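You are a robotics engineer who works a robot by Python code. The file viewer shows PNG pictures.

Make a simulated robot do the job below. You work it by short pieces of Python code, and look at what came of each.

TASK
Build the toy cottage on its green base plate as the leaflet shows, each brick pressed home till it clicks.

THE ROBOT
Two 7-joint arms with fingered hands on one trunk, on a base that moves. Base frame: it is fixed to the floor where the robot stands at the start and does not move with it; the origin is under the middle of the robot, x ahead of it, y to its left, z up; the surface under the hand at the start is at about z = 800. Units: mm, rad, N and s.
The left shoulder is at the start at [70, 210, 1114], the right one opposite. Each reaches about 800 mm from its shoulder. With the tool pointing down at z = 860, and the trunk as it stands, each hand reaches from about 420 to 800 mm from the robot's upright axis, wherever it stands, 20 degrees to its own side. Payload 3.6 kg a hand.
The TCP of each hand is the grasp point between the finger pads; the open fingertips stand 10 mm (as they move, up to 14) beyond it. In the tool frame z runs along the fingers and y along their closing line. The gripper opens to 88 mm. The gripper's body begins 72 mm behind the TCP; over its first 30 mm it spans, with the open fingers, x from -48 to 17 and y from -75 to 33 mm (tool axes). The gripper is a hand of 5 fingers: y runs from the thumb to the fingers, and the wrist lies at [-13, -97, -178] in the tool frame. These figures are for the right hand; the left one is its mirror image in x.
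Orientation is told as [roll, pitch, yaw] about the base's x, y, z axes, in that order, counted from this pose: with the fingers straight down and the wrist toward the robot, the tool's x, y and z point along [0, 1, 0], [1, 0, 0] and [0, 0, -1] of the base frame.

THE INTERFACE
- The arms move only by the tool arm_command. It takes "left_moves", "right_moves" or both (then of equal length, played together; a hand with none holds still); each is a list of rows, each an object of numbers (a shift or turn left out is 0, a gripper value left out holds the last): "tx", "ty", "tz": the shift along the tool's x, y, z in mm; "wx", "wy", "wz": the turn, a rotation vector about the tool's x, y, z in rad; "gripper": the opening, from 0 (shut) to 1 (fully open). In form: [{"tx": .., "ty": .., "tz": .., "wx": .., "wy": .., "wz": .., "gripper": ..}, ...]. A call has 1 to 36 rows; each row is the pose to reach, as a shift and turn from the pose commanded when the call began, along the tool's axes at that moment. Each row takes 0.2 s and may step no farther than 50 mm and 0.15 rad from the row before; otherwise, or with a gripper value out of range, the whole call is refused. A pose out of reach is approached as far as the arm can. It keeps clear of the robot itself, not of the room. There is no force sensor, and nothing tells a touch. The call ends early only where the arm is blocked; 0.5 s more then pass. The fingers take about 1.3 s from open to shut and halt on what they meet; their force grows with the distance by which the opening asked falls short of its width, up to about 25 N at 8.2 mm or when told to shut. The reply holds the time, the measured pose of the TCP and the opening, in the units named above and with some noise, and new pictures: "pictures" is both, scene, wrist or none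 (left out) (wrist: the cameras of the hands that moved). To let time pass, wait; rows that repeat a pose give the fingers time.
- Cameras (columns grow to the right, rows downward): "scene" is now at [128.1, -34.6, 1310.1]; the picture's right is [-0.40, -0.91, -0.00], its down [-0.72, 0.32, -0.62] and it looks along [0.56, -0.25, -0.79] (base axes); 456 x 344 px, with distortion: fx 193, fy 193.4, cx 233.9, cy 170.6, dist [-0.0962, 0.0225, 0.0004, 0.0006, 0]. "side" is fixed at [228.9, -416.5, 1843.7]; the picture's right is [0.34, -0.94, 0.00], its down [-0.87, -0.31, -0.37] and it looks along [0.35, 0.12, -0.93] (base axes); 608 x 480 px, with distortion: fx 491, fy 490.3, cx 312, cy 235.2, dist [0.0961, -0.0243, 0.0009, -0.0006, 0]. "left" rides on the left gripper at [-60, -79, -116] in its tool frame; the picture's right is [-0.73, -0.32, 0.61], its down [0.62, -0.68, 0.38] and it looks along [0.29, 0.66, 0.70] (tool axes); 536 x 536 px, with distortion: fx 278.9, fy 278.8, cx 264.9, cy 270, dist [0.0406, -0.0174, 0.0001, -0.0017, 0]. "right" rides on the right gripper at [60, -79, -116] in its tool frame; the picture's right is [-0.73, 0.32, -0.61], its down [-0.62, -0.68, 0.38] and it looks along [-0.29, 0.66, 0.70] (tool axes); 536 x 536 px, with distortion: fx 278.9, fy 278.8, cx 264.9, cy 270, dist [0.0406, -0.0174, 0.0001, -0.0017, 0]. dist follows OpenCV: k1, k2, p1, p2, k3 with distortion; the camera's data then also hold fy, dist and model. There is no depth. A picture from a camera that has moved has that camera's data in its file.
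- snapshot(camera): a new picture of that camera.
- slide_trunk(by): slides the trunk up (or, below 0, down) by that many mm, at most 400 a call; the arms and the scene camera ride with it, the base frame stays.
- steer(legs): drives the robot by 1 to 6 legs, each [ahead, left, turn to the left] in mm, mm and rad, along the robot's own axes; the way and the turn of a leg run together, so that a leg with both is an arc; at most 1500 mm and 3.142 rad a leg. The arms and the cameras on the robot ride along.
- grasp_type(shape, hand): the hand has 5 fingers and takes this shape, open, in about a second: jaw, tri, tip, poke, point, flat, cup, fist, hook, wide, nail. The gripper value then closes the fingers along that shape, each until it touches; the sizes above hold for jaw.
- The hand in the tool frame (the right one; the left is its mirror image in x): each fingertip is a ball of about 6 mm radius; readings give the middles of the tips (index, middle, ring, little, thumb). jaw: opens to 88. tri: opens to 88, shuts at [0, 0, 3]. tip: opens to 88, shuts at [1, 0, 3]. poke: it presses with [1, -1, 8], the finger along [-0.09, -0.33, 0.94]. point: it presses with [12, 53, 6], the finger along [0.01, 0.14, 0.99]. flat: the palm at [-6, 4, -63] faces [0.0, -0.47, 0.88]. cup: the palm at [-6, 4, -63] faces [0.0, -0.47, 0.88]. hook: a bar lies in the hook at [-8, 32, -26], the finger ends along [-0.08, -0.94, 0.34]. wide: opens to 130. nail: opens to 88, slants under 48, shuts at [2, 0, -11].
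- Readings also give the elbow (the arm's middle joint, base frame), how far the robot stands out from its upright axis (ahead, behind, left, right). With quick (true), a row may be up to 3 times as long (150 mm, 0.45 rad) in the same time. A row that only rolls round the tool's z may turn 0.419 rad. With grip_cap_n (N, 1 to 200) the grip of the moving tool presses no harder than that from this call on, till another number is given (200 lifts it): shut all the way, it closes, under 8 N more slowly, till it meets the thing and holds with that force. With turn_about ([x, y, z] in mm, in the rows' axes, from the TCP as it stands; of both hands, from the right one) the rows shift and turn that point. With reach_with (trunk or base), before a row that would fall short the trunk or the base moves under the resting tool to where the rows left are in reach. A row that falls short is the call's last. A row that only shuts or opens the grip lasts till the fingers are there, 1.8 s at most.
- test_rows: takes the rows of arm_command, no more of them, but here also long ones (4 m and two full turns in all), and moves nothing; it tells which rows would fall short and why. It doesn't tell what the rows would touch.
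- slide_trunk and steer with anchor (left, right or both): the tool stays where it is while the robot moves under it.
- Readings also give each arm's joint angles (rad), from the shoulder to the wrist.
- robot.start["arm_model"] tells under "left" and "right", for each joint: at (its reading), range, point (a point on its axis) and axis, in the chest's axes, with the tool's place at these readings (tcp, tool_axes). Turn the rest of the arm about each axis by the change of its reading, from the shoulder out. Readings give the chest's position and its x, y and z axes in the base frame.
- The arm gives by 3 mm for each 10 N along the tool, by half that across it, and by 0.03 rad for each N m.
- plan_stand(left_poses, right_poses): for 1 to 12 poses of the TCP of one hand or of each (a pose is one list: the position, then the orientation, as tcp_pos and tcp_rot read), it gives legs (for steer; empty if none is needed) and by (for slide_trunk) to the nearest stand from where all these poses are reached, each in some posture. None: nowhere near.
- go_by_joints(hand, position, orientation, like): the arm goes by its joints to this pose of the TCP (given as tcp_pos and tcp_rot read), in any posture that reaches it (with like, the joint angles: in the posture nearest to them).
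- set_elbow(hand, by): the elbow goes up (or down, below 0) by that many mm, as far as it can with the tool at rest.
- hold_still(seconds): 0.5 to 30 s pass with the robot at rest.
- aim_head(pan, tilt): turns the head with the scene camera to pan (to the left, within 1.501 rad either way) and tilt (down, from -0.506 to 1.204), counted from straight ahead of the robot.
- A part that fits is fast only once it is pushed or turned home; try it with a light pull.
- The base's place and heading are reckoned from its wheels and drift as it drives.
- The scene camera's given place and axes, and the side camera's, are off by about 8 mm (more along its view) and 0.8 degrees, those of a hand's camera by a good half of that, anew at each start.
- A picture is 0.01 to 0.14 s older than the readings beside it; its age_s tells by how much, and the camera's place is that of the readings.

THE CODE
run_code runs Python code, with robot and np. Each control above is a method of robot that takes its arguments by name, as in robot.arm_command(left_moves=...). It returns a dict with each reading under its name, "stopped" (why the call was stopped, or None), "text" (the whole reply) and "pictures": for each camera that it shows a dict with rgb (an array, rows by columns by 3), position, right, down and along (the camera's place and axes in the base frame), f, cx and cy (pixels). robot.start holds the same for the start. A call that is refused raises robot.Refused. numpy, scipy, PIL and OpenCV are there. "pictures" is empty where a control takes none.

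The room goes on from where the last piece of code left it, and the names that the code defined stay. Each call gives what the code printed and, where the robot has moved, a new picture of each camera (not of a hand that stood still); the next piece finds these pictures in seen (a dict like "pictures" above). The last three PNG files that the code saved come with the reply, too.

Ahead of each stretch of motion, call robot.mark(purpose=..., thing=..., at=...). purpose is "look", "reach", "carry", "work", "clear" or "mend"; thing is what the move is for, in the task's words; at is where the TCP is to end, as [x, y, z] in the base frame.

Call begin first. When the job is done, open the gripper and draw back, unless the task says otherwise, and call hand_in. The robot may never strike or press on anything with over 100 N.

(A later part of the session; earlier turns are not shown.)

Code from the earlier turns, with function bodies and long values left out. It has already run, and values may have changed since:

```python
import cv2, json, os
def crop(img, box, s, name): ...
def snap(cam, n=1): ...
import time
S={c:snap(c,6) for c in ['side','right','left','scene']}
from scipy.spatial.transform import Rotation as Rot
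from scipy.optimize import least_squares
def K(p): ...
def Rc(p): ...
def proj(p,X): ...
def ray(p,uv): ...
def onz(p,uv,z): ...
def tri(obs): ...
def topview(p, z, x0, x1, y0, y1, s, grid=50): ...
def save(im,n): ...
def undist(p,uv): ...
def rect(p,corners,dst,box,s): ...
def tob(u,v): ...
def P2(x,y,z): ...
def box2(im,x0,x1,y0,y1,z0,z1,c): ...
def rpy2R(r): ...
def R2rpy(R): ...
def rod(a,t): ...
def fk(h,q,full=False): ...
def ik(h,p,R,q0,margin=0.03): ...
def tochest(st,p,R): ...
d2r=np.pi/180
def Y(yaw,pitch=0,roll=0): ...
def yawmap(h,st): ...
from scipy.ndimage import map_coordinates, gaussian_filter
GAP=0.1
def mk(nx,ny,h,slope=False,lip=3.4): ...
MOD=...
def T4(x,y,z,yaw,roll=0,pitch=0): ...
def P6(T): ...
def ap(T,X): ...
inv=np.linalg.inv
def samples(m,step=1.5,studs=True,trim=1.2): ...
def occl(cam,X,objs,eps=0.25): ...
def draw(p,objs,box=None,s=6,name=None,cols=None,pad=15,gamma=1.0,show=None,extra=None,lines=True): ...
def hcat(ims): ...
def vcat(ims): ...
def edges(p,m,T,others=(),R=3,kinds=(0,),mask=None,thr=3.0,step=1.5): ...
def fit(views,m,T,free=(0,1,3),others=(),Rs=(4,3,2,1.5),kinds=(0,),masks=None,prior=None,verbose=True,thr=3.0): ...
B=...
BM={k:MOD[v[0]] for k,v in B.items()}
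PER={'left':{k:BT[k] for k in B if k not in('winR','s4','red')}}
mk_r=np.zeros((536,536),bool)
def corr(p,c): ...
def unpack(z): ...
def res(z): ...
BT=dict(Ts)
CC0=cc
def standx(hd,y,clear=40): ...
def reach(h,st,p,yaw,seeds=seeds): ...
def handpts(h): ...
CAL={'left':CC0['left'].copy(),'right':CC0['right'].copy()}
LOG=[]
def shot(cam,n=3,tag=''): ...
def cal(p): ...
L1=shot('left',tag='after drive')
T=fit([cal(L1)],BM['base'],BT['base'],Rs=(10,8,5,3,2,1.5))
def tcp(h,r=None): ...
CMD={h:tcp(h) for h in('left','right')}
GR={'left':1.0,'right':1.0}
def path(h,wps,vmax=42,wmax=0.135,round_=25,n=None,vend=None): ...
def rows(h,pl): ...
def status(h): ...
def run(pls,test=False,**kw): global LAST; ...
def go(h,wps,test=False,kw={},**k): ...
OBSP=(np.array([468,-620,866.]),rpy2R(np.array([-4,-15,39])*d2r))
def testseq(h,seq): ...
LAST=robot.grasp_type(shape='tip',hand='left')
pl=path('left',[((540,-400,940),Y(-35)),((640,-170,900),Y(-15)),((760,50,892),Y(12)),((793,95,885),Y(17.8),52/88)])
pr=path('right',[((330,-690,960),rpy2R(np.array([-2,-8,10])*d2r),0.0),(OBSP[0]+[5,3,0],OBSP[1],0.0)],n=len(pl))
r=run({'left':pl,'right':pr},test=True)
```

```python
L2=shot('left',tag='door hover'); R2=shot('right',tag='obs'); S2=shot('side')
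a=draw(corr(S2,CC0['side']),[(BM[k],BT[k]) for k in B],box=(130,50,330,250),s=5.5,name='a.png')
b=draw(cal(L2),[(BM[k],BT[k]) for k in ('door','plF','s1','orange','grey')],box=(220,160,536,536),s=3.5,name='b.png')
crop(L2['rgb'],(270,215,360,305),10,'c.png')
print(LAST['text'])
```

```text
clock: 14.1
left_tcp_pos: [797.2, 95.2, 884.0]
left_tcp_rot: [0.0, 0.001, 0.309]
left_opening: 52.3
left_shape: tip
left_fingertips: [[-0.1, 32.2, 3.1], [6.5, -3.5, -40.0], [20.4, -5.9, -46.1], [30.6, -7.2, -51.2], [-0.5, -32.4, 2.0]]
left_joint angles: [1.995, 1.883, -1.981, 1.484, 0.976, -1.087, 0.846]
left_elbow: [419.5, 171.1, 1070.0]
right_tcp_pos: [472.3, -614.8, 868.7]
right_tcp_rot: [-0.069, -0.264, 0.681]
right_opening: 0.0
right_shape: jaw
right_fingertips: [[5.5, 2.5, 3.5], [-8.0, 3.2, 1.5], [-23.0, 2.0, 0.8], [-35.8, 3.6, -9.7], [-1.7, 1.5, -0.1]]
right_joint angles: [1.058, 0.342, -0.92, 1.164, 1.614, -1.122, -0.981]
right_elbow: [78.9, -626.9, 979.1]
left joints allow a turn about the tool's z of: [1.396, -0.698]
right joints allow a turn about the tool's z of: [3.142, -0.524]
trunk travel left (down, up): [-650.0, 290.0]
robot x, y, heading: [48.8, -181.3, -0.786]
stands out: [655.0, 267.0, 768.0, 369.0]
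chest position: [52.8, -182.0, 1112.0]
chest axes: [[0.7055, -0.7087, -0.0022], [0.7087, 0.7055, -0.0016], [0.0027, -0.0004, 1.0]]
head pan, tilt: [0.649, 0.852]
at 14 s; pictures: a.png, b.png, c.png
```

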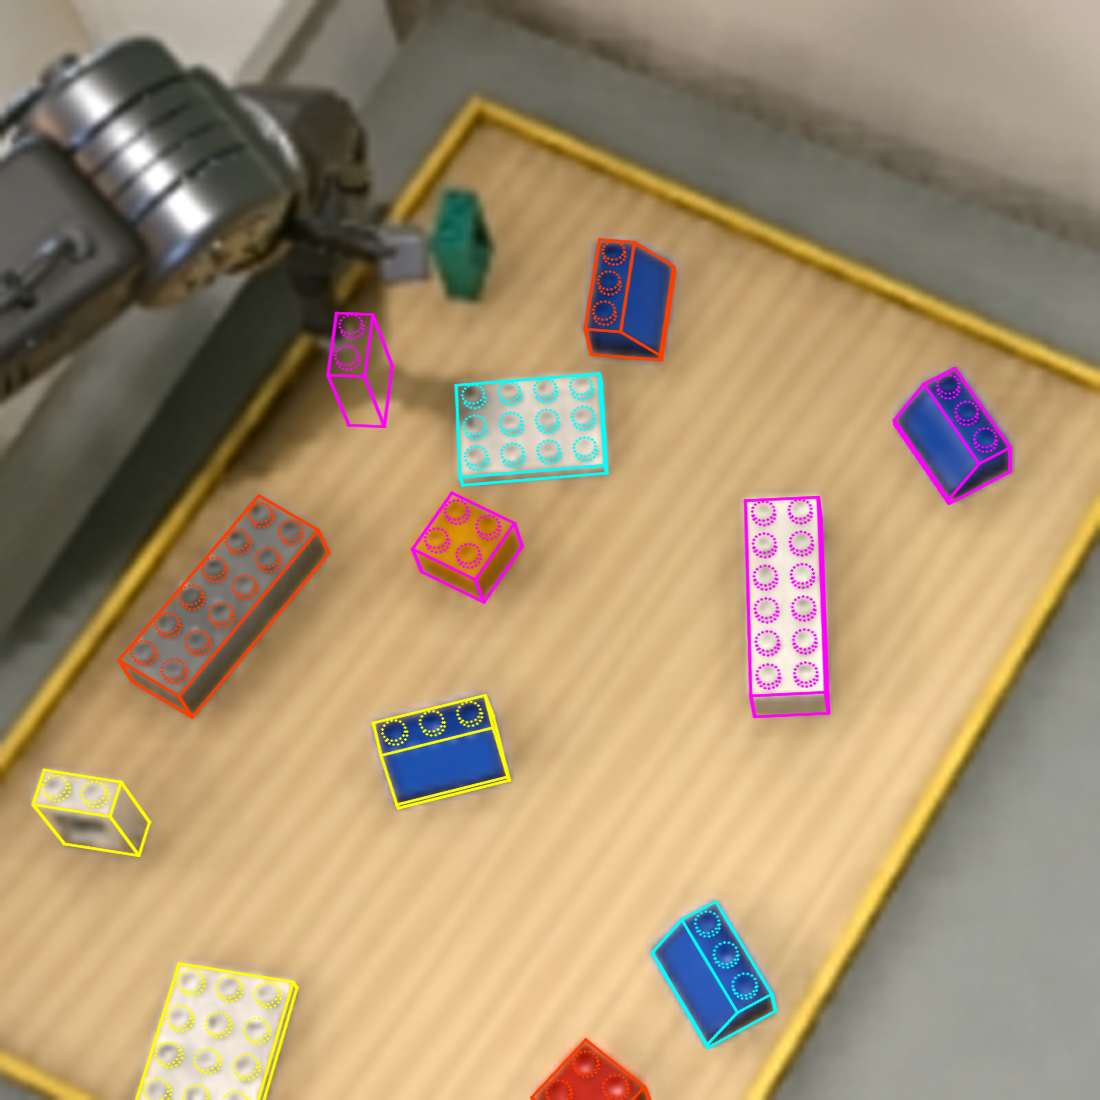

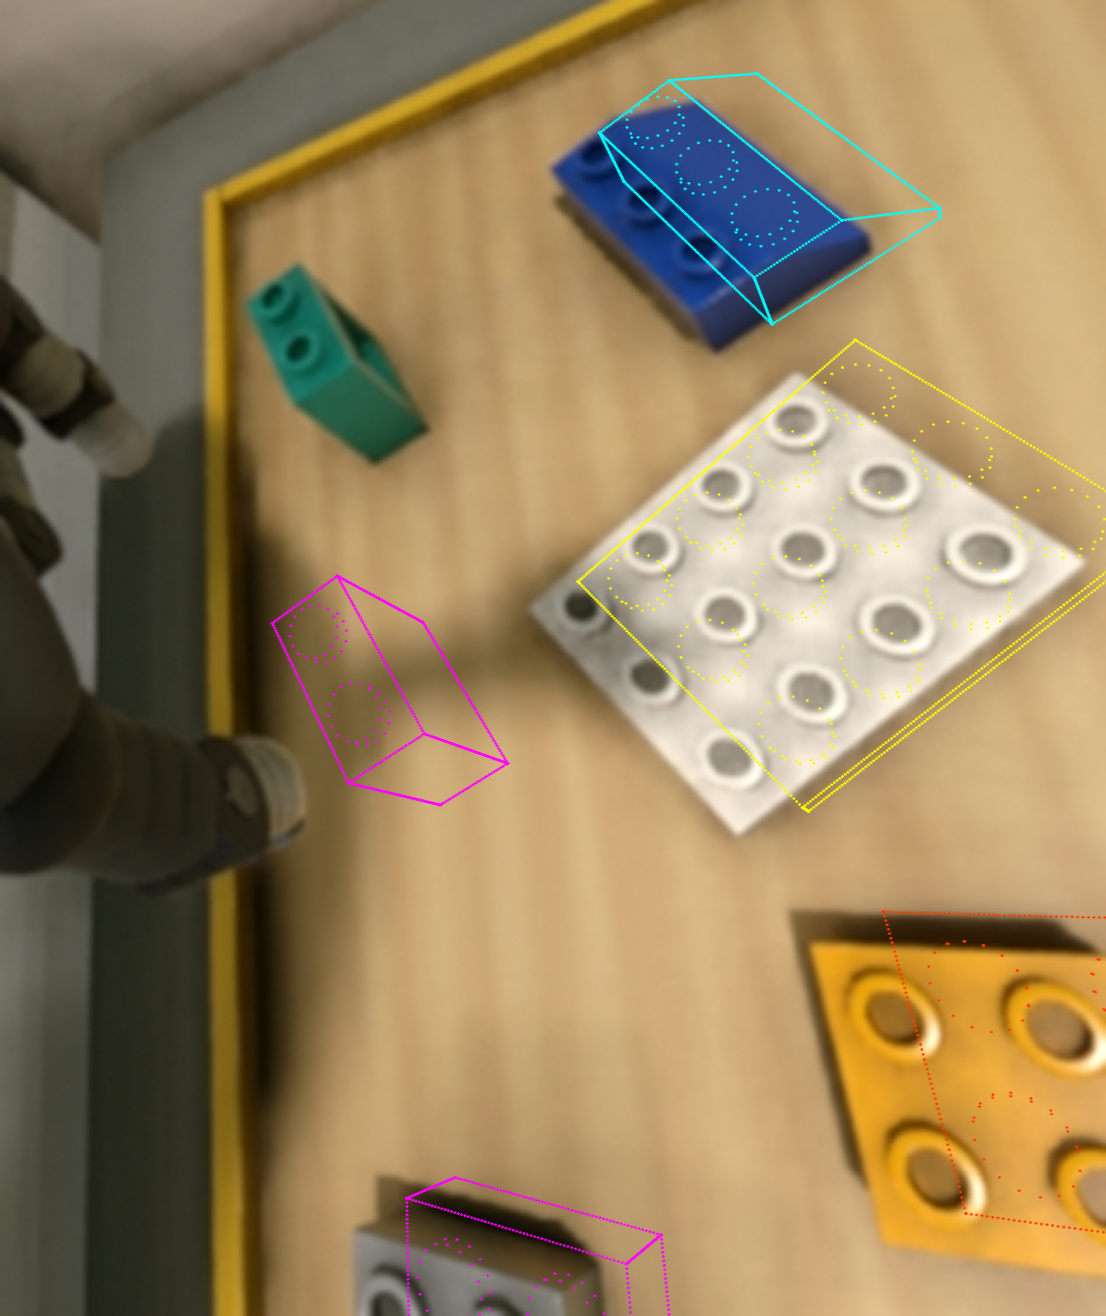

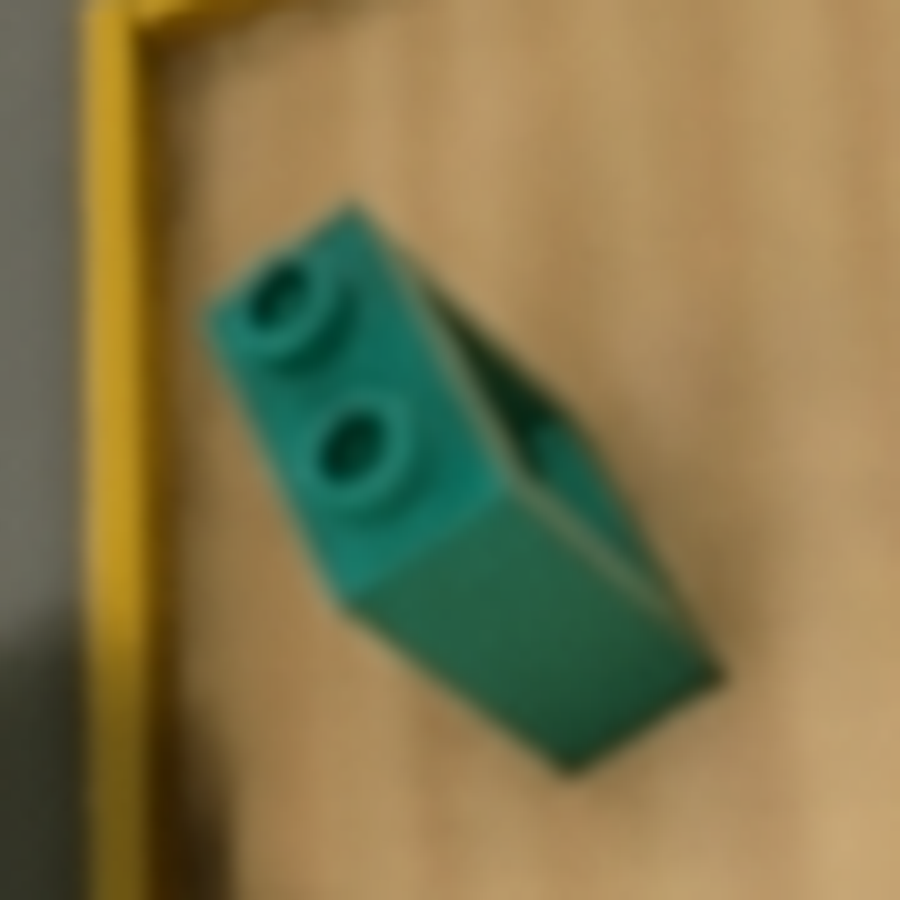

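```python
def shifted(T,dx,dy,dz=0,dyaw=0):
    x=P6(T); x[:4]+=(dx,dy,dz,dyaw); return T4(*x)
F2={}
for k in ('plF','s1','orange','grey'):
    print(k,P6(BT[k]).round(1),end=' '); F2[k]=fit([cal(L2)],BM[k],shifted(BT[k],1,10),Rs=(6,4,3,2,1.5))
d0=onz(cal(L2),[(303.5,252.5)],798.4+38.4)[0]; print(d0)
F2['door']=fit([cal(L2)],BM['door'],T4(d0[0],d0[1],798.4,18),Rs=(6,4,3,2,1.5))
draw(cal(L2),[(BM[k],F2[k]) for k in F2],box=(270,170,536,536),s=3.5,name='a.png')
sd2=corr(S2,CC0['side'])
Td=fit([sd2],BM['door'],shifted(F2['door'],-1,-10)); Tb=fit([sd2],BM['base'],T4(455.3,-432.8,796.4,-98.7))
TR=fit([cal(R2)],BM['base'],BT['base'],Rs=(10,7,5,3,2,1.5))
draw(cal(R2),[(BM['base'],TR)],s=6,name='b.png');
draw(cal(R2),[(BM['base'],TR)],s=6,name='c.png',lines=False);
```

```text
plF [797.5  17.7 798.4  25.7   0.    0. ] fit [795.28  27.81 798.42  25.96   0.     0.  ] n [195] med 0.42
s1 [872.   -0.2 798.4  14.9   0.    0. ] fit [870.1   11.12 798.42  15.71   0.     0.  ] n [179] med 0.36
orange [729.   17.3 798.4  -8.3   0.    0. ] fit [730.19  26.77 798.42  -8.52   0.     0.  ] n [50] med 0.17
grey [666.8 103.  798.4 -12.4   0.    0. ] fit [666.49 111.49 798.42 -11.16   0.     0.  ] n [62] med 0.4
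[865.29857664  89.43667246 836.8       ]
fit [863.46  89.2  798.4   15.17   0.     0.  ] n [166] med 0.31
fit [865.23  76.75 798.4   17.82   0.     0.  ] n [164] med 0.22
fit [ 456.04 -435.42  796.4   -98.35    0.      0.  ] n [385] med 0.24
fit [ 460.92 -428.14  796.42  -97.8     0.      0.  ] n [258] med 0.18
at 14 s; pictures: a.png, b.png, c.png
```

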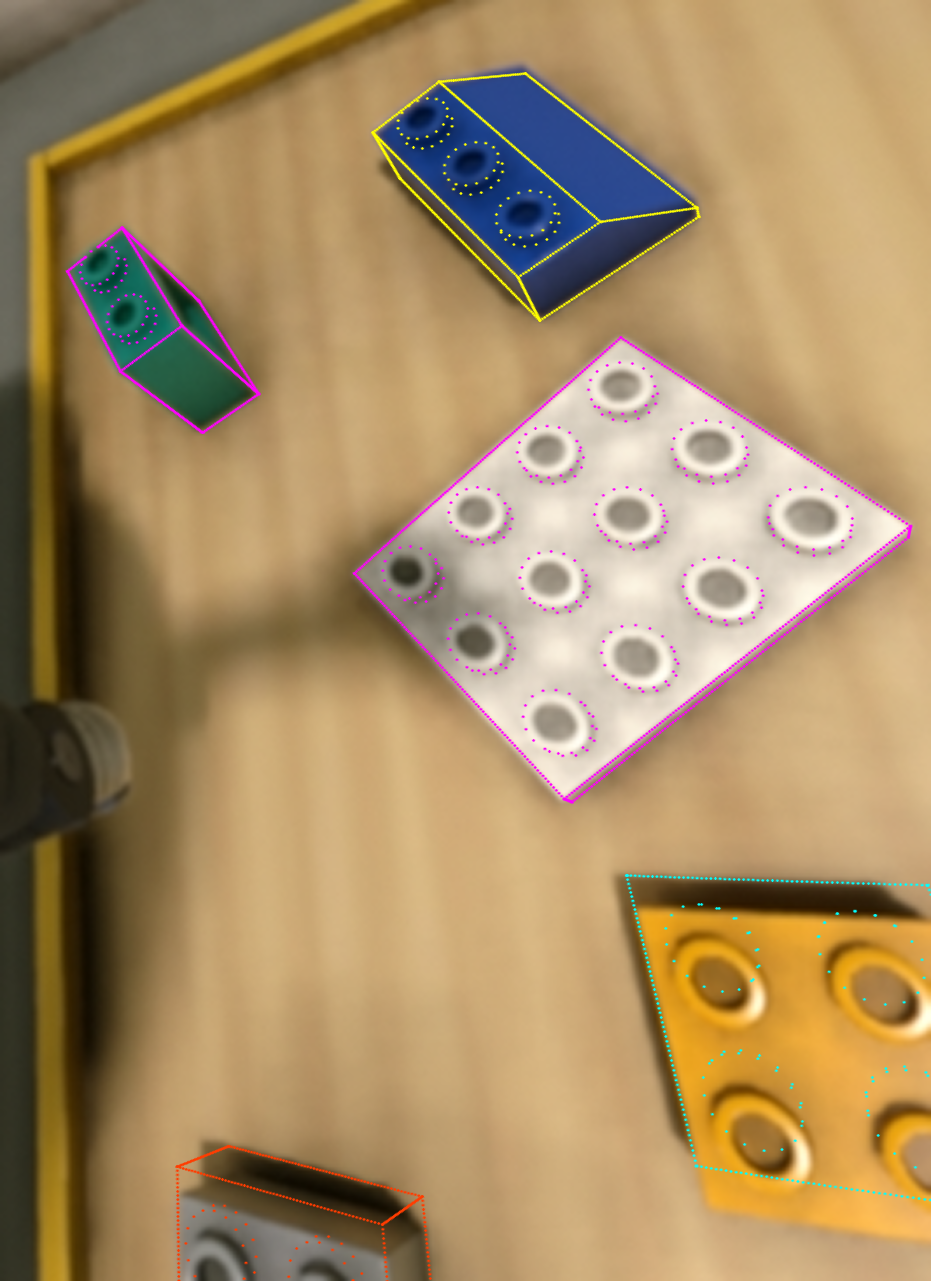

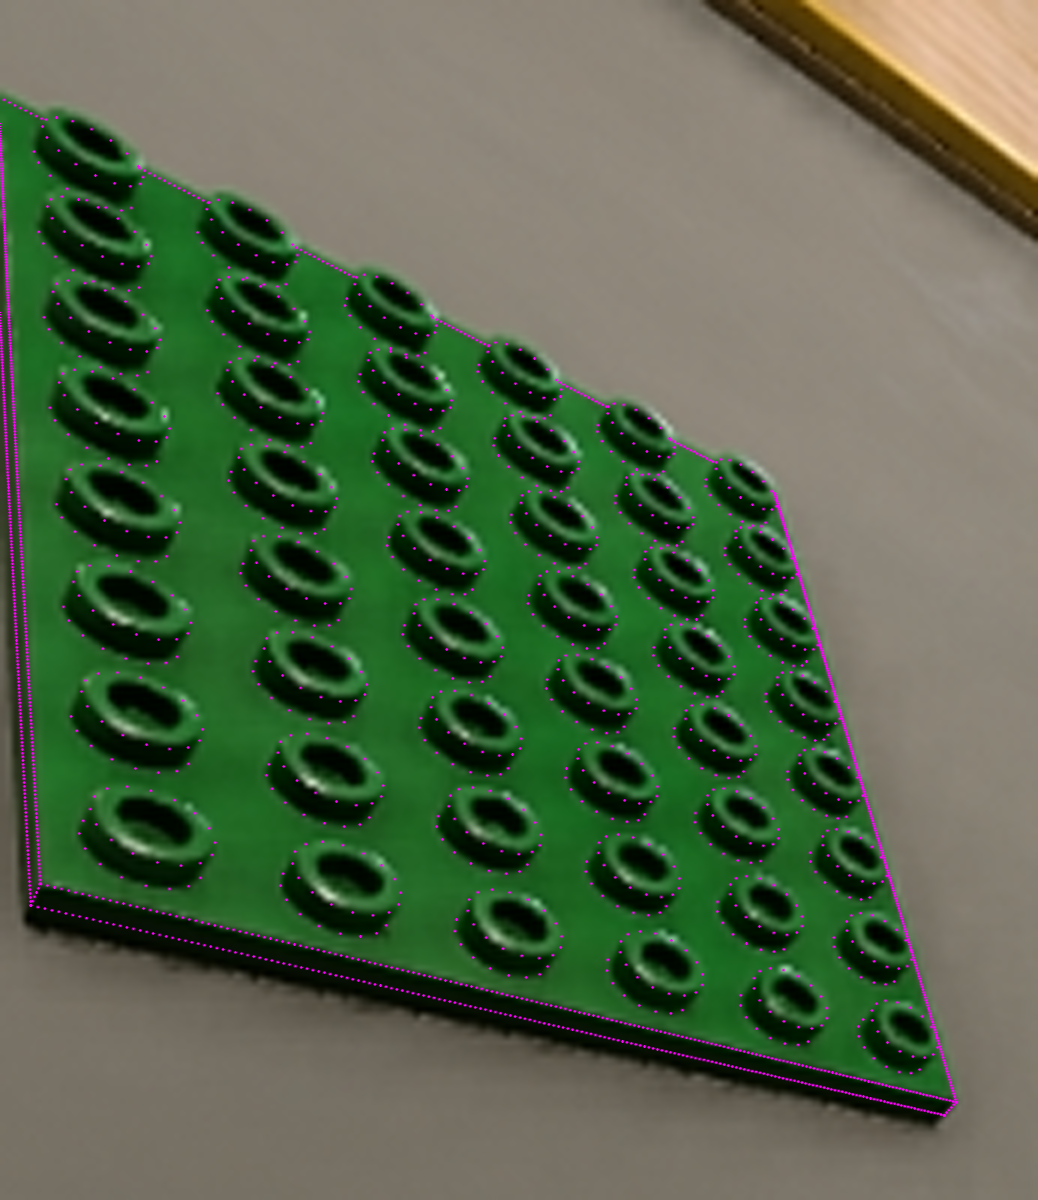

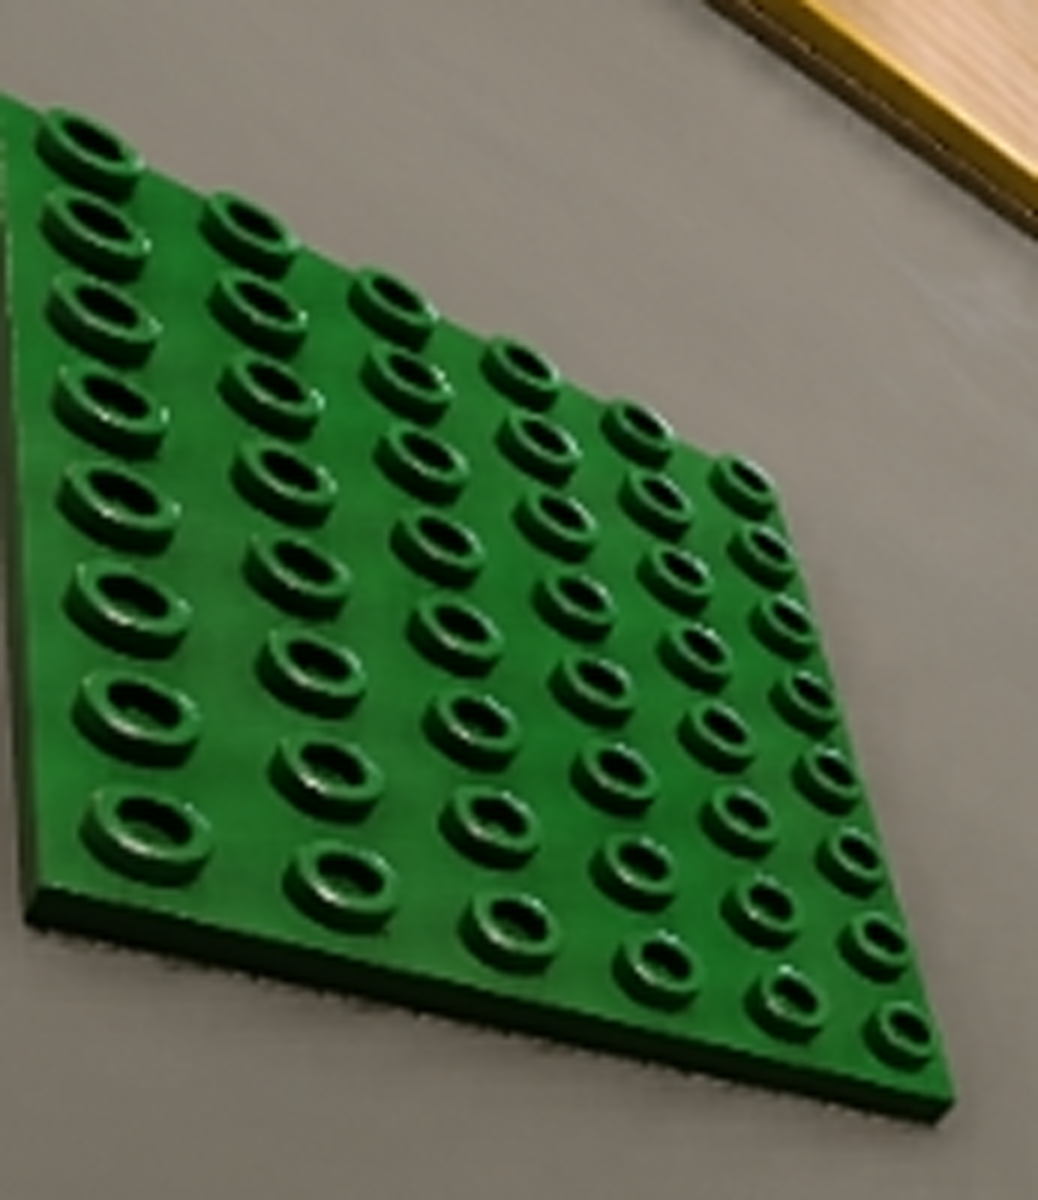

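```python
SH=3.5; SR=4.75; HR=3.05
def samples(m,step=1.5,studs=True,trim=1.2):
    key=(step,trim,SH,SR,HR)
    if key in m.setdefault('cache',{}): return m['cache'][key]
    X=[];Tn=[];kind=[]
    for i,j in m['E']:
        a,b=m['V'][i],m['V'][j]; L=np.linalg.norm(b-a); t=(b-a)/L
        ss=[L/2] if L<2*trim+0.5 else np.linspace(trim,L-trim,max(2,int(L/step)))
        for s in ss: X.append(a+t*s);Tn.append(t);kind.append(0)
    for sx,sy in m['studs']:
        for th in np.arange(16)*np.pi/8:
            c,s=np.cos(th),np.sin(th)
            X.append((sx+SR*c,sy+SR*s,m['h']+SH));Tn.append((-s,c,0));kind.append(1)
            X.append((sx+SR*c,sy+SR*s,m['h']));Tn.append((-s,c,0));kind.append(2)
        for th in np.arange(10)*np.pi/5:
            c,s=np.cos(th),np.sin(th)
            X.append((sx+HR*c,sy+HR*s,m['h']+SH));Tn.append((-s,c,0));kind.append(3)
    m['cache'][key]=np.array(X),np.array(Tn),np.array(kind)
    return m['cache'][key]
for hb in (4.8,6.4):
    m=mk(8,6,hb); T=fit([cal(R2)],m,shifted(TR,0,0,3.2-hb),free=range(6),Rs=(2,1.5,1),kinds=(0,1,2,3))
MOD['base']=BM['base']=m; TR=T
draw(cal(R2),[(BM['base'],TR)],box=(0,130,170,240),s=8,name='b.png');
F2['plF']=fit([cal(L2)],BM['plF'],F2['plF'],free=(0,1,2,3),Rs=(3,2,1.5),kinds=(0,3))
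dz=F2['plF'][2,3]-798.42
for k,(dx,dy) in (('s1',(0,0)),('door',(0,0)),('orange',(-2.5,2)),('grey',(-3,0))):
    x=P6(F2[k]); 
    c=cal(L2)['position']; x[:3]=c+(x[:3]-c)*(c[2]-x[2]-dz)/(c[2]-x[2]); x[:2]+=(dx,dy)
    F2[k]=fit([cal(L2)],BM[k],T4(*x),Rs=(3,2,1.5),kinds=(0,3))
ft=np.array(L2['read']['left_fingertips']); pt_,Rt=tcp('left',L2['read'])
draw(cal(L2),[(BM[k],F2[k]) for k in F2],box=(200,170,536,536),s=3.5,name='a.png',extra=proj(cal(L2),pt_+ft@Rt.T));
```

```text
fit [ 460.34 -429.06  796.43  -97.71   -0.28    0.19] n [1903] med 0.32
fit [ 460.29 -429.15  794.9   -97.68   -0.27    0.2 ] n [1908] med 0.3
fit [794.86  27.87 799.75  25.86   0.     0.  ] n [276] med 0.11
fit [869.46  11.11 799.75  15.66   0.     0.  ] n [213] med 0.46
fit [862.53  88.62 799.73  15.66   0.     0.  ] n [187] med 0.47
fit [726.66  28.88 799.75  -8.34   0.     0.  ] n [114] med 0.24
fit [663.36 111.49 799.75 -11.25   0.     0.  ] n [75] med 0.11
at 14 s; pictures: b.png, a.png
```

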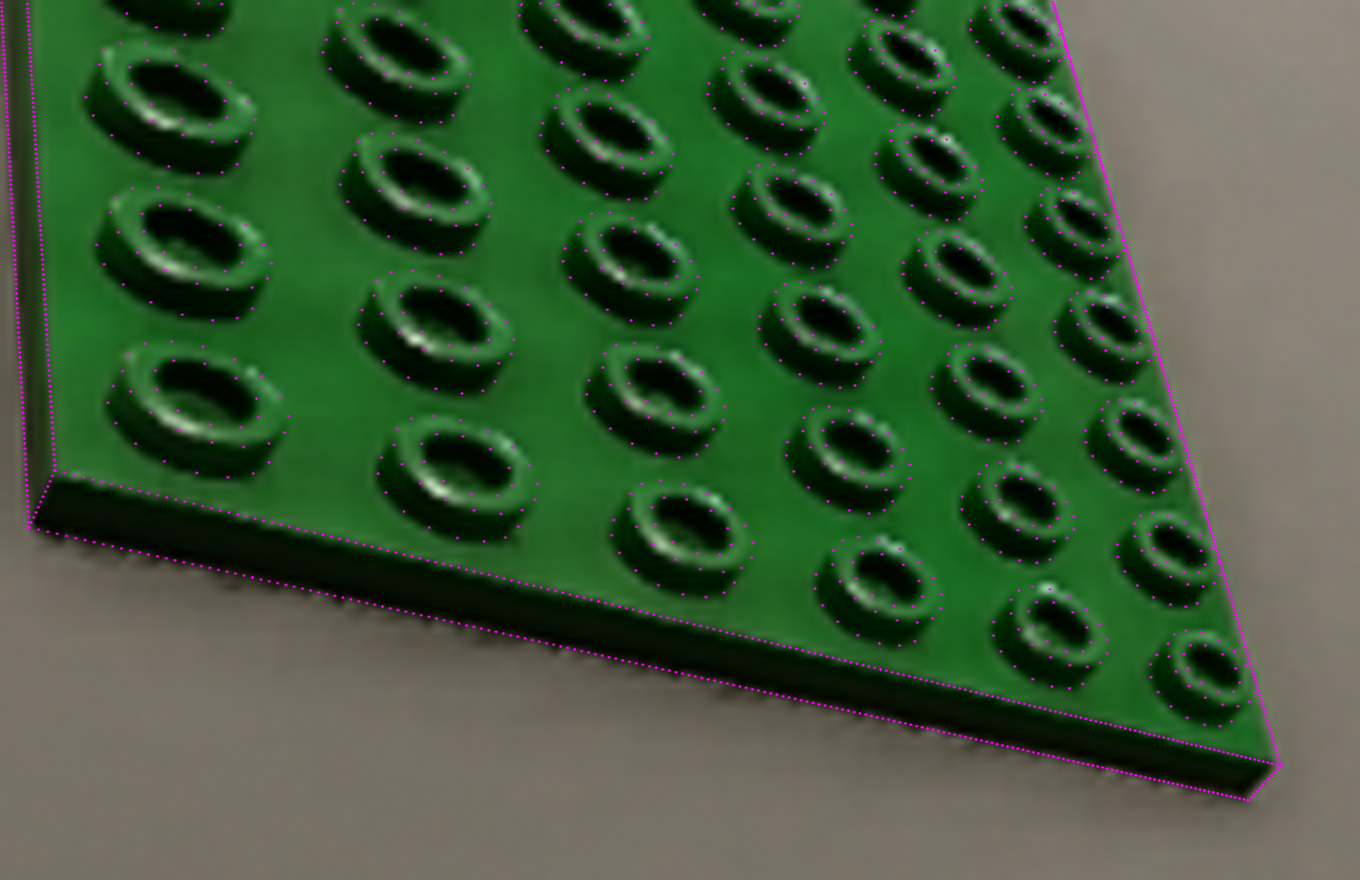

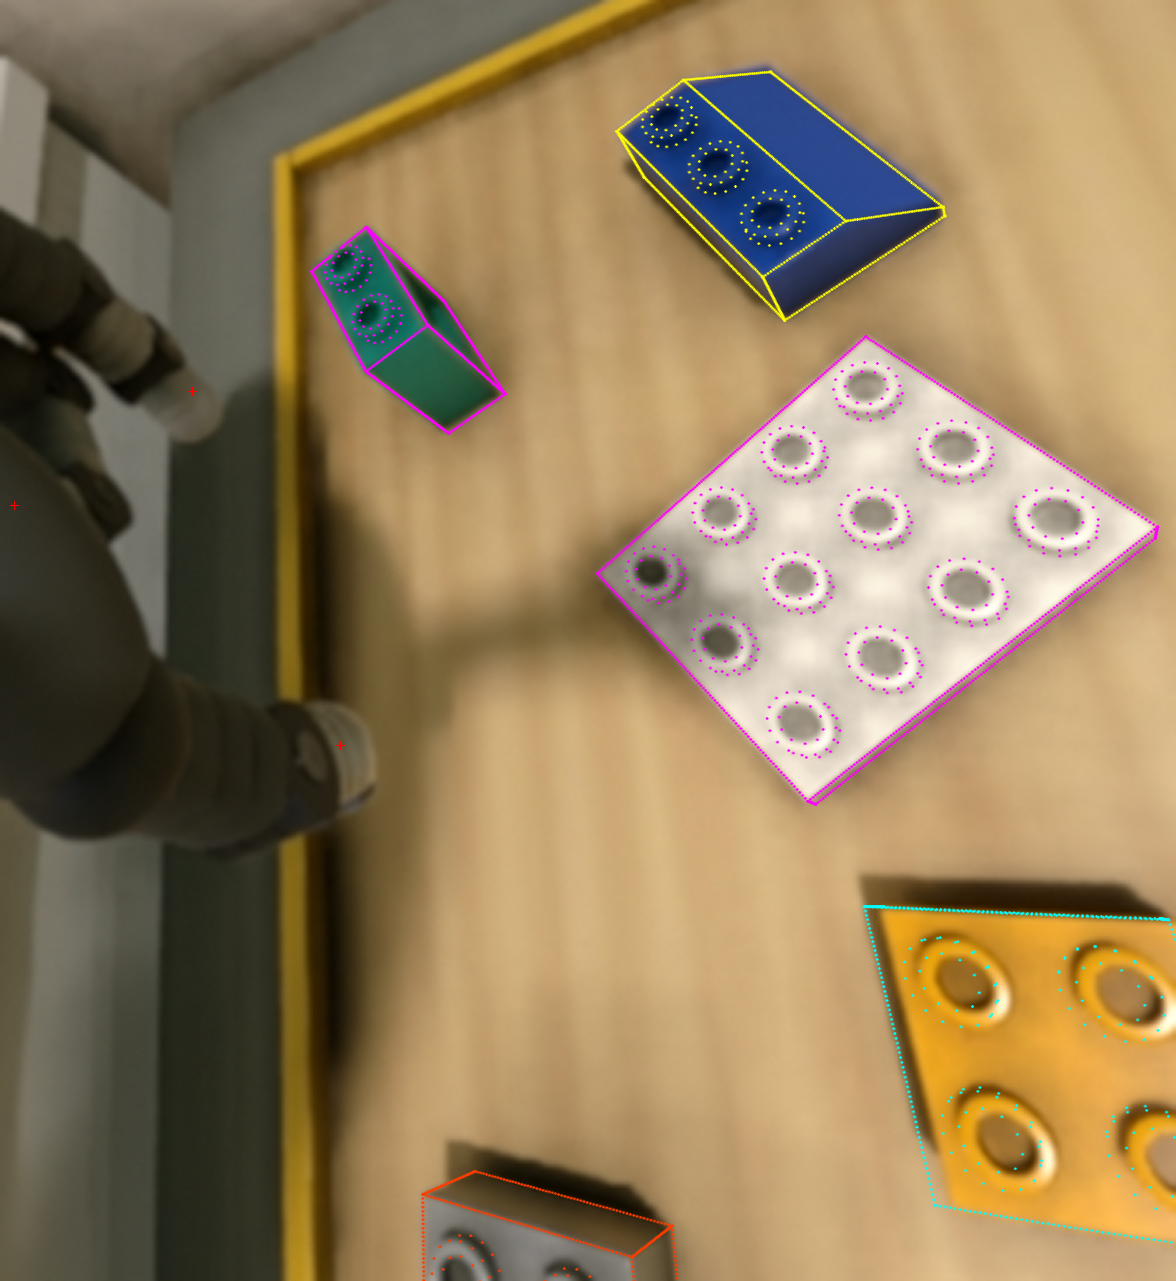

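```python
def feat(p):
    if '_f' not in p or p.get('_fv')!=2:
        lab=cv2.cvtColor(p['rgb'].astype(np.float32)/255,cv2.COLOR_RGB2Lab)*np.array([2.0,3.0,3.0],np.float32)
        p['_f']=gaussian_filter(lab,(0.5,0.5,0)); p['_fv']=2
    return p['_f']
_edges_old=edges
def edges(p,*a,**k): feat(p); return _edges_old(p,*a,**k)
def support(p,m,T,others=(),kinds=(0,3),mask=None):
    """returns a function scoring poses near T by gradient across the model's edges"""
    X,Tn,kd=samples(m,2.0); sel=np.isin(kd,kinds); X,Tn=X[sel],Tn[sel]
    Xw=ap(T,X); v=~occl(p['position'],Xw,[(m,T)]+list(others)); X,Tn,Xw=X[v],Tn[v],Xw[v]
    u=proj(p,Xw); t=proj(p,Xw+0.3*Tn@T[:3,:3].T)-u; t/=np.linalg.norm(t,axis=1,keepdims=True)+1e-9; n=np.c_[-t[:,1],t[:,0]]
    H,W=p['rgb'].shape[:2]; ok=(u[:,0]>6)&(u[:,1]>6)&(u[:,0]<W-7)&(u[:,1]<H-7)
    if mask is not None:
        ui=np.clip(u.round().astype(int),0,[W-1,H-1]); ok&=~mask[ui[:,1],ui[:,0]]
    X,n=X[ok],n[ok]; f=feat(p)
    def sc(Tt):
        if len(X)==0: return 0
        u=proj(p,ap(Tt,X)); q=np.stack([u+0.7*n,u-0.7*n]).astype(np.float32)
        v=cv2.remap(f,q[...,0],q[...,1],cv2.INTER_LINEAR,borderMode=cv2.BORDER_REPLICATE)
        return np.sqrt(np.linalg.norm(v[0]-v[1],axis=-1)).sum()
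    return sc
from scipy.optimize import minimize
def search(views,m,T,rng_=(4,4,0,4,0,0),others=(),kinds=(0,3),masks=None,N=1500,seed=0):
    fs=[support(p,m,T,others,kinds,None if masks is None else masks[i]) for i,p in enumerate(views)]
    x0=P6(T); rg=np.array(rng_,float); g=np.random.default_rng(seed); F=lambda x:sum(f(T4(*x)) for f in fs)
    xs=x0+g.uniform(-1,1,(N,6))*rg; xs[0]=x0; s=np.array([F(x) for x in xs])
    for it,sg in enumerate((0.2,0.1,0.05,0.025)):
        o=np.argsort(-s)[:10]; new=xs[o][g.integers(0,10,300)]+g.normal(0,1,(300,6))*rg*sg
        xs=np.r_[xs[o],new]; s=np.r_[s[o],[F(x) for x in new]]
    return T4(*xs[s.argmax()])
def sfit(views,m,T,rng_=(4,4,0,4,0,0),others=(),kinds=(0,3),masks=None,N=1500,prior=None,verbose=True):
    T=search(views,m,T,rng_,others,kinds,masks,N)
    return fit(views,m,T,free=[i for i in range(6) if rng_[i]>0],others=others,Rs=(1.5,1.2),kinds=kinds,masks=masks,prior=prior,verbose=verbose)
c2=cal(L2)
for k in ('door','s1','orange','grey','plF'):
    print(k,end=' '); F2[k]=sfit([c2],BM[k],F2[k])
Tz=sfit([c2],BM['door'],F2['door'],(6,6,6,4,0,0))
Tz1=sfit([c2],BM['s1'],F2['s1'],(6,6,6,4,0,0))
save(hcat([draw(c2,[(BM['door'],F2['door'])],s=600,pad=6),draw(c2,[(BM['door'],Tz)],s=600,pad=6)]),'a.png')
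save(hcat([draw(c2,[(BM['s1'],F2['s1'])],s=700,pad=6),draw(c2,[(BM['s1'],Tz1)],s=700,pad=6,lines=False,gamma=0.6)]),'b.png')
```

```text
door fit [862.92  89.   799.73  15.51   0.     0.  ] n [177] med 0.31
s1 fit [869.68  10.86 799.75  14.94   0.     0.  ] n [195] med 0.58
orange fit [726.44  27.2  799.75  -8.27   0.     0.  ] n [118] med 0.19
grey fit [663.37 111.32 799.75 -11.11   0.     0.  ] n [74] med 0.16
plF fit [794.86  27.86 799.75  25.86   0.     0.  ] n [272] med 0.14
fit [866.    90.88 795.03  13.95   0.     0.  ] n [180] med 0.21
fit [866.95  11.34 804.74  15.82   0.     0.  ] n [172] med 0.16
at 14 s; pictures: a.png, b.png
```

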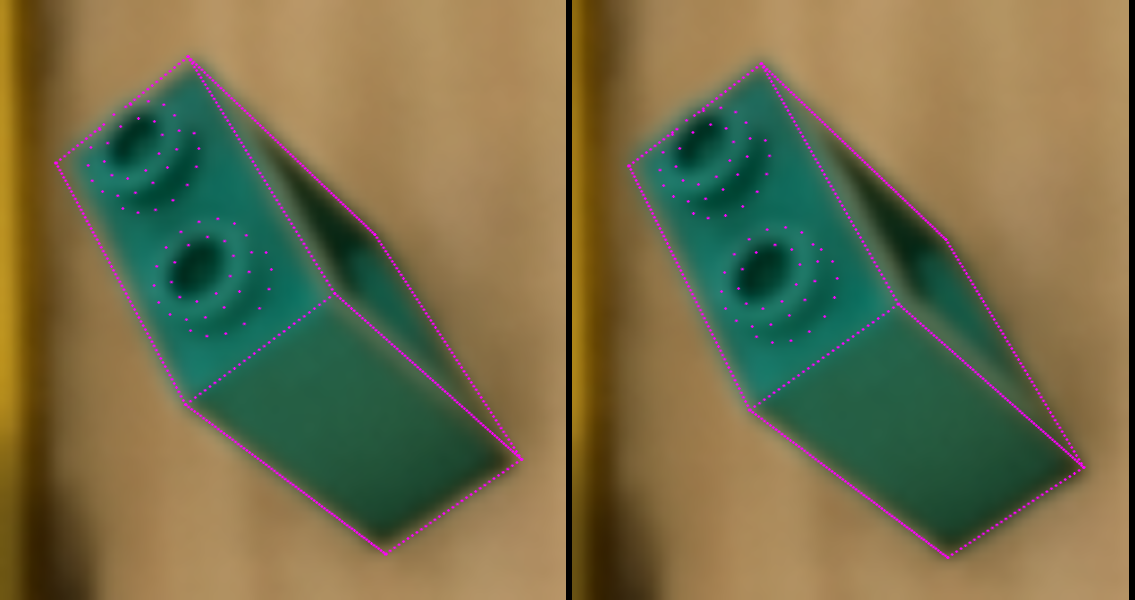

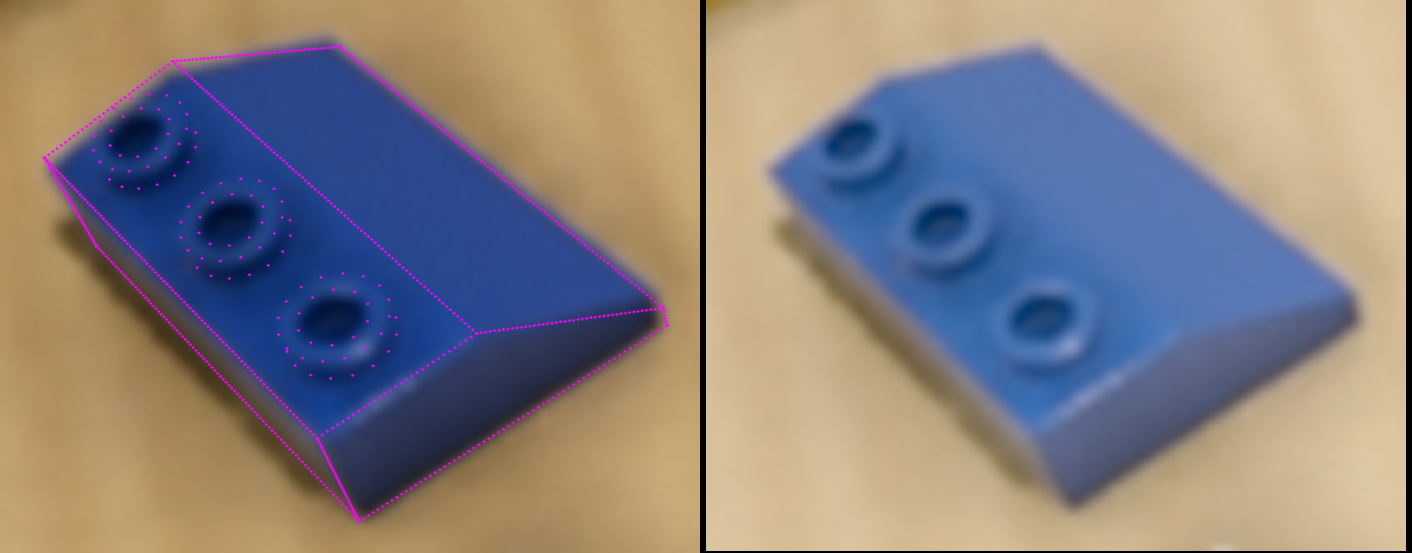

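```python
GAM=1.0
def edges(p,m,T,others=(),R=3,kinds=(0,),mask=None,thr=3.0,step=1.5):
    key=('g',GAM)
    if key not in p: p[key]=gaussian_filter((255*(p['rgb'].astype(np.float32)/255)**GAM)*(1 if GAM==1 else 1.5),(0.5,0.5,0))
    q=dict(p); q['_f']=p[key]
    return _edges_old(q,m,T,others,R,kinds,mask,thr,step)
def shapefit(views,mkf,par,Ts,free=(0,1,3),kinds=(0,3)):
    par=np.array(par,float); xs=[P6(T) for T in Ts]; free=list(free); nf=len(free)
    for R in (2,1.5,1.2,1.2):
        m0=mkf(par); obs=[]
        for p,x in zip(views,xs):
            X,q,n,w=edges(p,m0,T4(*x),R=R,kinds=kinds)
            Xall=samples(m0)[0]; idx=[np.argmin(np.abs(Xall-a).sum(1)) for a in X]
            # express samples as affine combos of vertices / stud shift through finite differences
            dX=[]
            for j in range(len(par)):
                pj=par.copy(); pj[j]+=1e-4; Xj=samples(mkf(pj))[0]
                dX.append((Xj[idx]-X)/1e-4 if len(Xj)==len(Xall) else 0*X)
            obs.append((X,np.array(dX),q,n,w))
        def res(z):
            dp=z[:len(par)]; r=[dp*0.3]
            for i,(p,(X,dX,q,n,w)) in enumerate(zip(views,obs)):
                y=xs[i].copy(); y[free]=z[len(par)+nf*i:len(par)+nf*(i+1)]
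                r.append(((proj(p,ap(T4(*y),X+np.tensordot(dp,dX,1)))-q)*n).sum(1)*w)
            return np.concatenate(r)
        s=least_squares(res,np.r_[np.zeros(len(par)),np.concatenate([x[free] for x in xs])],loss='cauchy',f_scale=0.4)
        par=par+s.x[:len(par)]
        for i in range(len(xs)): xs[i][free]=s.x[len(par)+nf*i:len(par)+nf*(i+1)]
    print('par',par.round(2),[x.round(1).tolist() for x in xs],np.median(np.abs(s.fun)).round(3))
    return par,[T4(*x) for x in xs]
def mkg(nx,ny,h,gap,slope=False,lip=3.4):
    global GAP
    g=GAP; GAP=gap; m=mk(nx,ny,h,slope,lip); GAP=g; return m
r0=corr(S['right'],CAL['right'])
for GAM in (1.0,2.2):
    print('gamma',GAM)
    shapefit([c2],lambda a:mkg(2,1,a[0],a[1]),[38.41,0.1],[F2['door']])
    shapefit([c2],lambda a:mkg(3,2,a[0],a[1],True,a[2]),[19.21,0.1,5.1],[F2['s1']])
    shapefit([c2],lambda a:mkg(3,4,a[0],a[1]),[6.41,0.1],[F2['plF']],free=(0,1,2,3))
    shapefit([r0],lambda a:mkg(3,2,a[0],a[1],True,a[2]),[19.21,0.1,4.1],[BT['s4']])
    shapefit([r0],lambda a:mkg(6,2,a[0],a[1]),[19.21,0.1],[BT['white']])
    shapefit([cal(R2)],lambda a:mkg(8,6,a[0],a[1]),[6.41,0.1],[TR],free=range(6),kinds=(0,1,2,3))
GAM=1.0
```

```text
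gamma 1.0
par [38.22  0.59] [[862.6, 88.8, 799.7, 12.7, 0.0, 0.0]] 0.181
par [18.15  0.27  6.21] [[869.3, 11.2, 799.7, 15.6, 0.0, 0.0]] 0.099
par [0.09 0.15] [[794.8, 27.9, 806.4, 25.8, 0.0, 0.0]] 0.069
par [18.76  0.15  1.54] [[578.5, -158.2, 798.4, -129.3, 0.0, 0.0]] 0.145
par [19.32  0.18] [[749.2, -124.3, 798.4, 23.1, 0.0, 0.0]] 0.116
par [6.54 0.05] [[460.4, -429.0, 794.7, -97.7, -0.3, 0.2]] 0.304
gamma 2.2
par [37.39 -0.24] [[863.2, 88.9, 799.7, 15.4, 0.0, 0.0]] 0.247
par [19.    0.16  6.99] [[869.1, 11.2, 799.7, 15.6, 0.0, 0.0]] 0.111
par [0.36 0.31] [[794.7, 27.8, 806.5, 25.8, 0.0, 0.0]] 0.111
par [19.64  0.1   1.96] [[578.0, -158.5, 798.4, -129.2, 0.0, 0.0]] 0.153
par [19.4   0.25] [[749.1, -124.4, 798.4, 23.1, 0.0, 0.0]] 0.125
par [7.08 0.19] [[460.3, -429.2, 794.3, -97.7, -0.2, 0.1]] 0.308
at 14 s; pictures: none, as the robot has not moved
```

```python
GAM=1.5
MOD['sl']=mk(3,2,19.2,True,6.4)
for k in ('s1','s2','s3','s4'): BM[k]=MOD['sl']
BM['door0']=BM['door']
BT0=dict(BT); BT0['door0']=BT0['door']; BT0['base']=T4(455.3,-432.8,793.2,-98.7)
DATA=[]   # (picture, camera name, epoch, {object: edge observations})
def addobs(p,cam,epoch,pc,fits,kinds=(0,3),others=(),mask=None,step=3):
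    DATA.append((p,cam,epoch,{k:edges(pc,BM[k],T,others=others,R=1.3,kinds=kinds,step=step,mask=mask) for k,T in fits.items()}))
for c in ('left','right','side'):
    pc=corr(S[c],CC0[c]); fits={}
    for k in PER[c]:
        k2='door0' if k=='door' else k
        fits[k2]=fit([pc],BM[k2],BT0[k2],Rs=(2,1.3),kinds=(0,),masks=[mk_r if c=='right' else None],verbose=False)
    addobs(S[c],c,0,pc,fits,kinds=(0,),mask=mk_r if c=='right' else None)
addobs(S2,'side',0,sd2,{'door':Td,'base':fit([sd2],BM['base'],shifted(Tb,0,0,-3.2),Rs=(2,1.3))},kinds=(0,))
addobs(L1,'left',1,cal(L1),{'base':fit([cal(L1)],BM['base'],shifted(BT['base'],0,0,-3.2),Rs=(2,1.3),kinds=(0,3))})
for k in F2: F2[k]=fit([c2],BM[k],F2[k],Rs=(1.5,1.3),kinds=(0,3))
addobs(L2,'left',1,c2,F2)
FR={'base':TR}
for k in ('s4','white','s2'):
    FR[k]=sfit([cal(R2)],BM[k],shifted(BT0[k],2,9),(12,8,0,0.01,0,0),kinds=(0,))
FR['door']=sfit([cal(R2)],BM['door'],F2['door'],(12,8,0,0.01,0,0),kinds=(0,))
addobs(R2,'right',1,cal(R2),FR)
draw(cal(R2),[(BM[k],FR[k]) for k in FR if k!='base'],box=(90,0,270,130),s=7,name='a.png')
def moved(p,D):
    q=dict(p); q['position']=ap(D,p['position'])
    for k in('right','down','along'): q[k]=D[:3,:3]@p[k]
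    return q
W={k:shifted(BT0[k],0,9) for k in BT0}; W['door']=F2['door']; W['base']=TR
BUN=dict(left=CAL['left'].copy(),right=CAL['right'].copy(),side=CC0['side'].copy(),drift=np.array([3,2,0.6]),zf=799.0,zb=794.5)
def bundle(tips=None):
    global NZ
    ks=[k for k in W if any(k in d[3] for d in DATA)]; nD=len(DATA)
    def un(z):
        o=dict(left=z[0:6],right=z[6:12],side=z[12:18],drift=z[18:21],zf=z[21],zb=z[22])
        Ts={k:T4(z[23+3*i],z[24+3*i],z[22] if k=='base' else z[21],z[25+3*i]) for i,k in enumerate(ks)}
        return o,Ts,z[23+3*len(ks):].reshape(nD,6)
    def res(z):
        o,Ts,nz=un(z); r=[]; D=T4(o['drift'][0],o['drift'][1],0,o['drift'][2])
        for (p,cam,ep,ob),e in zip(DATA,nz):
            q=corr(p,o[cam]+(e if cam!='side' else 0))
            if ep==0: q=moved(q,D)
            for k,(X,u,n,w) in ob.items():
                if len(X): r.append(((proj(q,ap(Ts[k],X))-u)*n).sum(1)*w*min(1,(25/len(X))**0.5)/0.3)
        r=np.concatenate(r); r=np.sign(r)*np.sqrt(2*np.log1p(r*r/2))
        pr=[o['left']/[3,3,4,.3,.3,.3],o['right']/[3,3,4,.3,.3,.3],o['side']/[5,5,8,.5,.5,.5],(nz/[.5,.5,.5,.1,.1,.1]).ravel(),o['drift']/[10,10,1]]
        if tips is not None: pr.append(tips(o))
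        return np.concatenate([r]+pr)
    z0=np.r_[BUN['left'],BUN['right'],BUN['side'],BUN['drift'],BUN['zf'],BUN['zb'],np.concatenate([P6(W[k])[[0,1,3]] for k in ks]),np.zeros(nD*6)]
    s=least_squares(res,z0,x_scale='jac',max_nfev=25); o,Ts,NZ=un(s.x)
    sd_=np.sqrt(np.diag(inv(s.jac.T@s.jac)))
    BUN.update(o); W.update(Ts); CAL['left']=o['left']; CAL['right']=o['right']
    print({k:np.round(v,2) for k,v in o.items()}); print('sd',sd_[:23].round(2)); print('noise',NZ.round(1).tolist())
t=time.time(); bundle(); print(time.time()-t)
for k in W: print(k,P6(W[k])[:4].round(1))
draw(cal(L2),[(BM[k],W[k]) for k in F2],box=(200,170,536,536),s=3.5,name='b.png',extra=proj(cal(L2),pt_+ft@Rt.T));
```

```text
fit [ 456.19 -435.43  793.2   -98.41    0.      0.  ] n [389] med 0.31
fit [ 462.26 -430.01  793.22  -98.53    0.      0.  ] n [519] med 0.43
fit [794.88  27.89 799.75  25.85   0.     0.  ] n [275] med 0.16
fit [869.15  11.26 799.75  15.75   0.     0.  ] n [206] med 0.2
fit [726.28  27.17 799.75  -8.27   0.     0.  ] n [118] med 0.21
fit [663.33 111.62 799.75 -11.32   0.     0.  ] n [72] med 0.17
fit [862.8   88.77 799.73  14.7    0.     0.  ] n [184] med 0.31
fit [ 582.68 -143.34  798.42 -128.14    0.      0.  ] n [193] med 0.27
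fit [ 753.16 -109.85  798.42   23.52    0.      0.  ] n [224] med 0.11
fit [ 860.6  -146.13  798.42 -128.22    0.      0.  ] n [192] med 0.15
fit [863.32  89.49 799.73  13.89   0.     0.  ] n [149] med 0.22
{'left': array([ 0.17, -1.53,  2.18, -0.05, -0.05,  0.53]), 'right': array([ 1.31,  1.01, -6.13, -0.33, -0.09, -0.1 ]), 'side': array([-0.82,  9.42,  0.83,  0.24,  0.21,  0.22]), 'drift': array([-1.81, -1.55,  0.72]), 'zf': np.float64(801.28), 'zb': np.float64(795.94)}
sd [1.38 1.39 1.74 0.1  0.11 0.11 1.66 1.18 1.58 0.1  0.09 0.1  2.15 2.2  2.17 0.1  0.11 0.12 0.76 1.03 0.09 2.11 2.09]
noise [[-0.2, 0.1, -0.0, -0.0, -0.1, -0.1], [0.8, -0.4, -0.5, -0.1, 0.1, -0.0], [0.0, 0.0, -0.0, -0.0, 0.0, 0.0], [-0.0, 0.0, -0.0, -0.0, -0.0, 0.0], [0.0, -0.1, -0.2, 0.1, 0.0, 0.1], [0.2, -0.0, 0.3, -0.0, 0.0, 0.0], [-0.7, 0.4, 0.4, 0.0, -0.1, -0.0]]
14.464377164840698
door [862.9  87.7 801.3  15.1]
winL [550.8 111.3 801.3 101.3]
winR [ 469.4 -124.4  801.3   57.9]
grey [662.8 109.4 801.3 -11.1]
white [ 749.1 -116.   801.3   23.9]
plN [479.8  24.2 801.3 100.9]
plF [795.   26.3 801.3  26.3]
s1 [869.6  10.  801.3  15.9]
s2 [ 855.8 -152.4  801.3 -128.3]
s3 [631.9  -6.3 801.3 -53.4]
s4 [ 577.9 -153.1  801.3 -128.2]
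red [ 510.4 -129.   801.3  -18.2]
orange [726.3  25.1 801.3  -7.9]
base [ 459.9 -430.4  795.9  -97.8]
door0 [786.7 102.  801.3  17.8]
at 14 s; pictures: a.png, b.png
```

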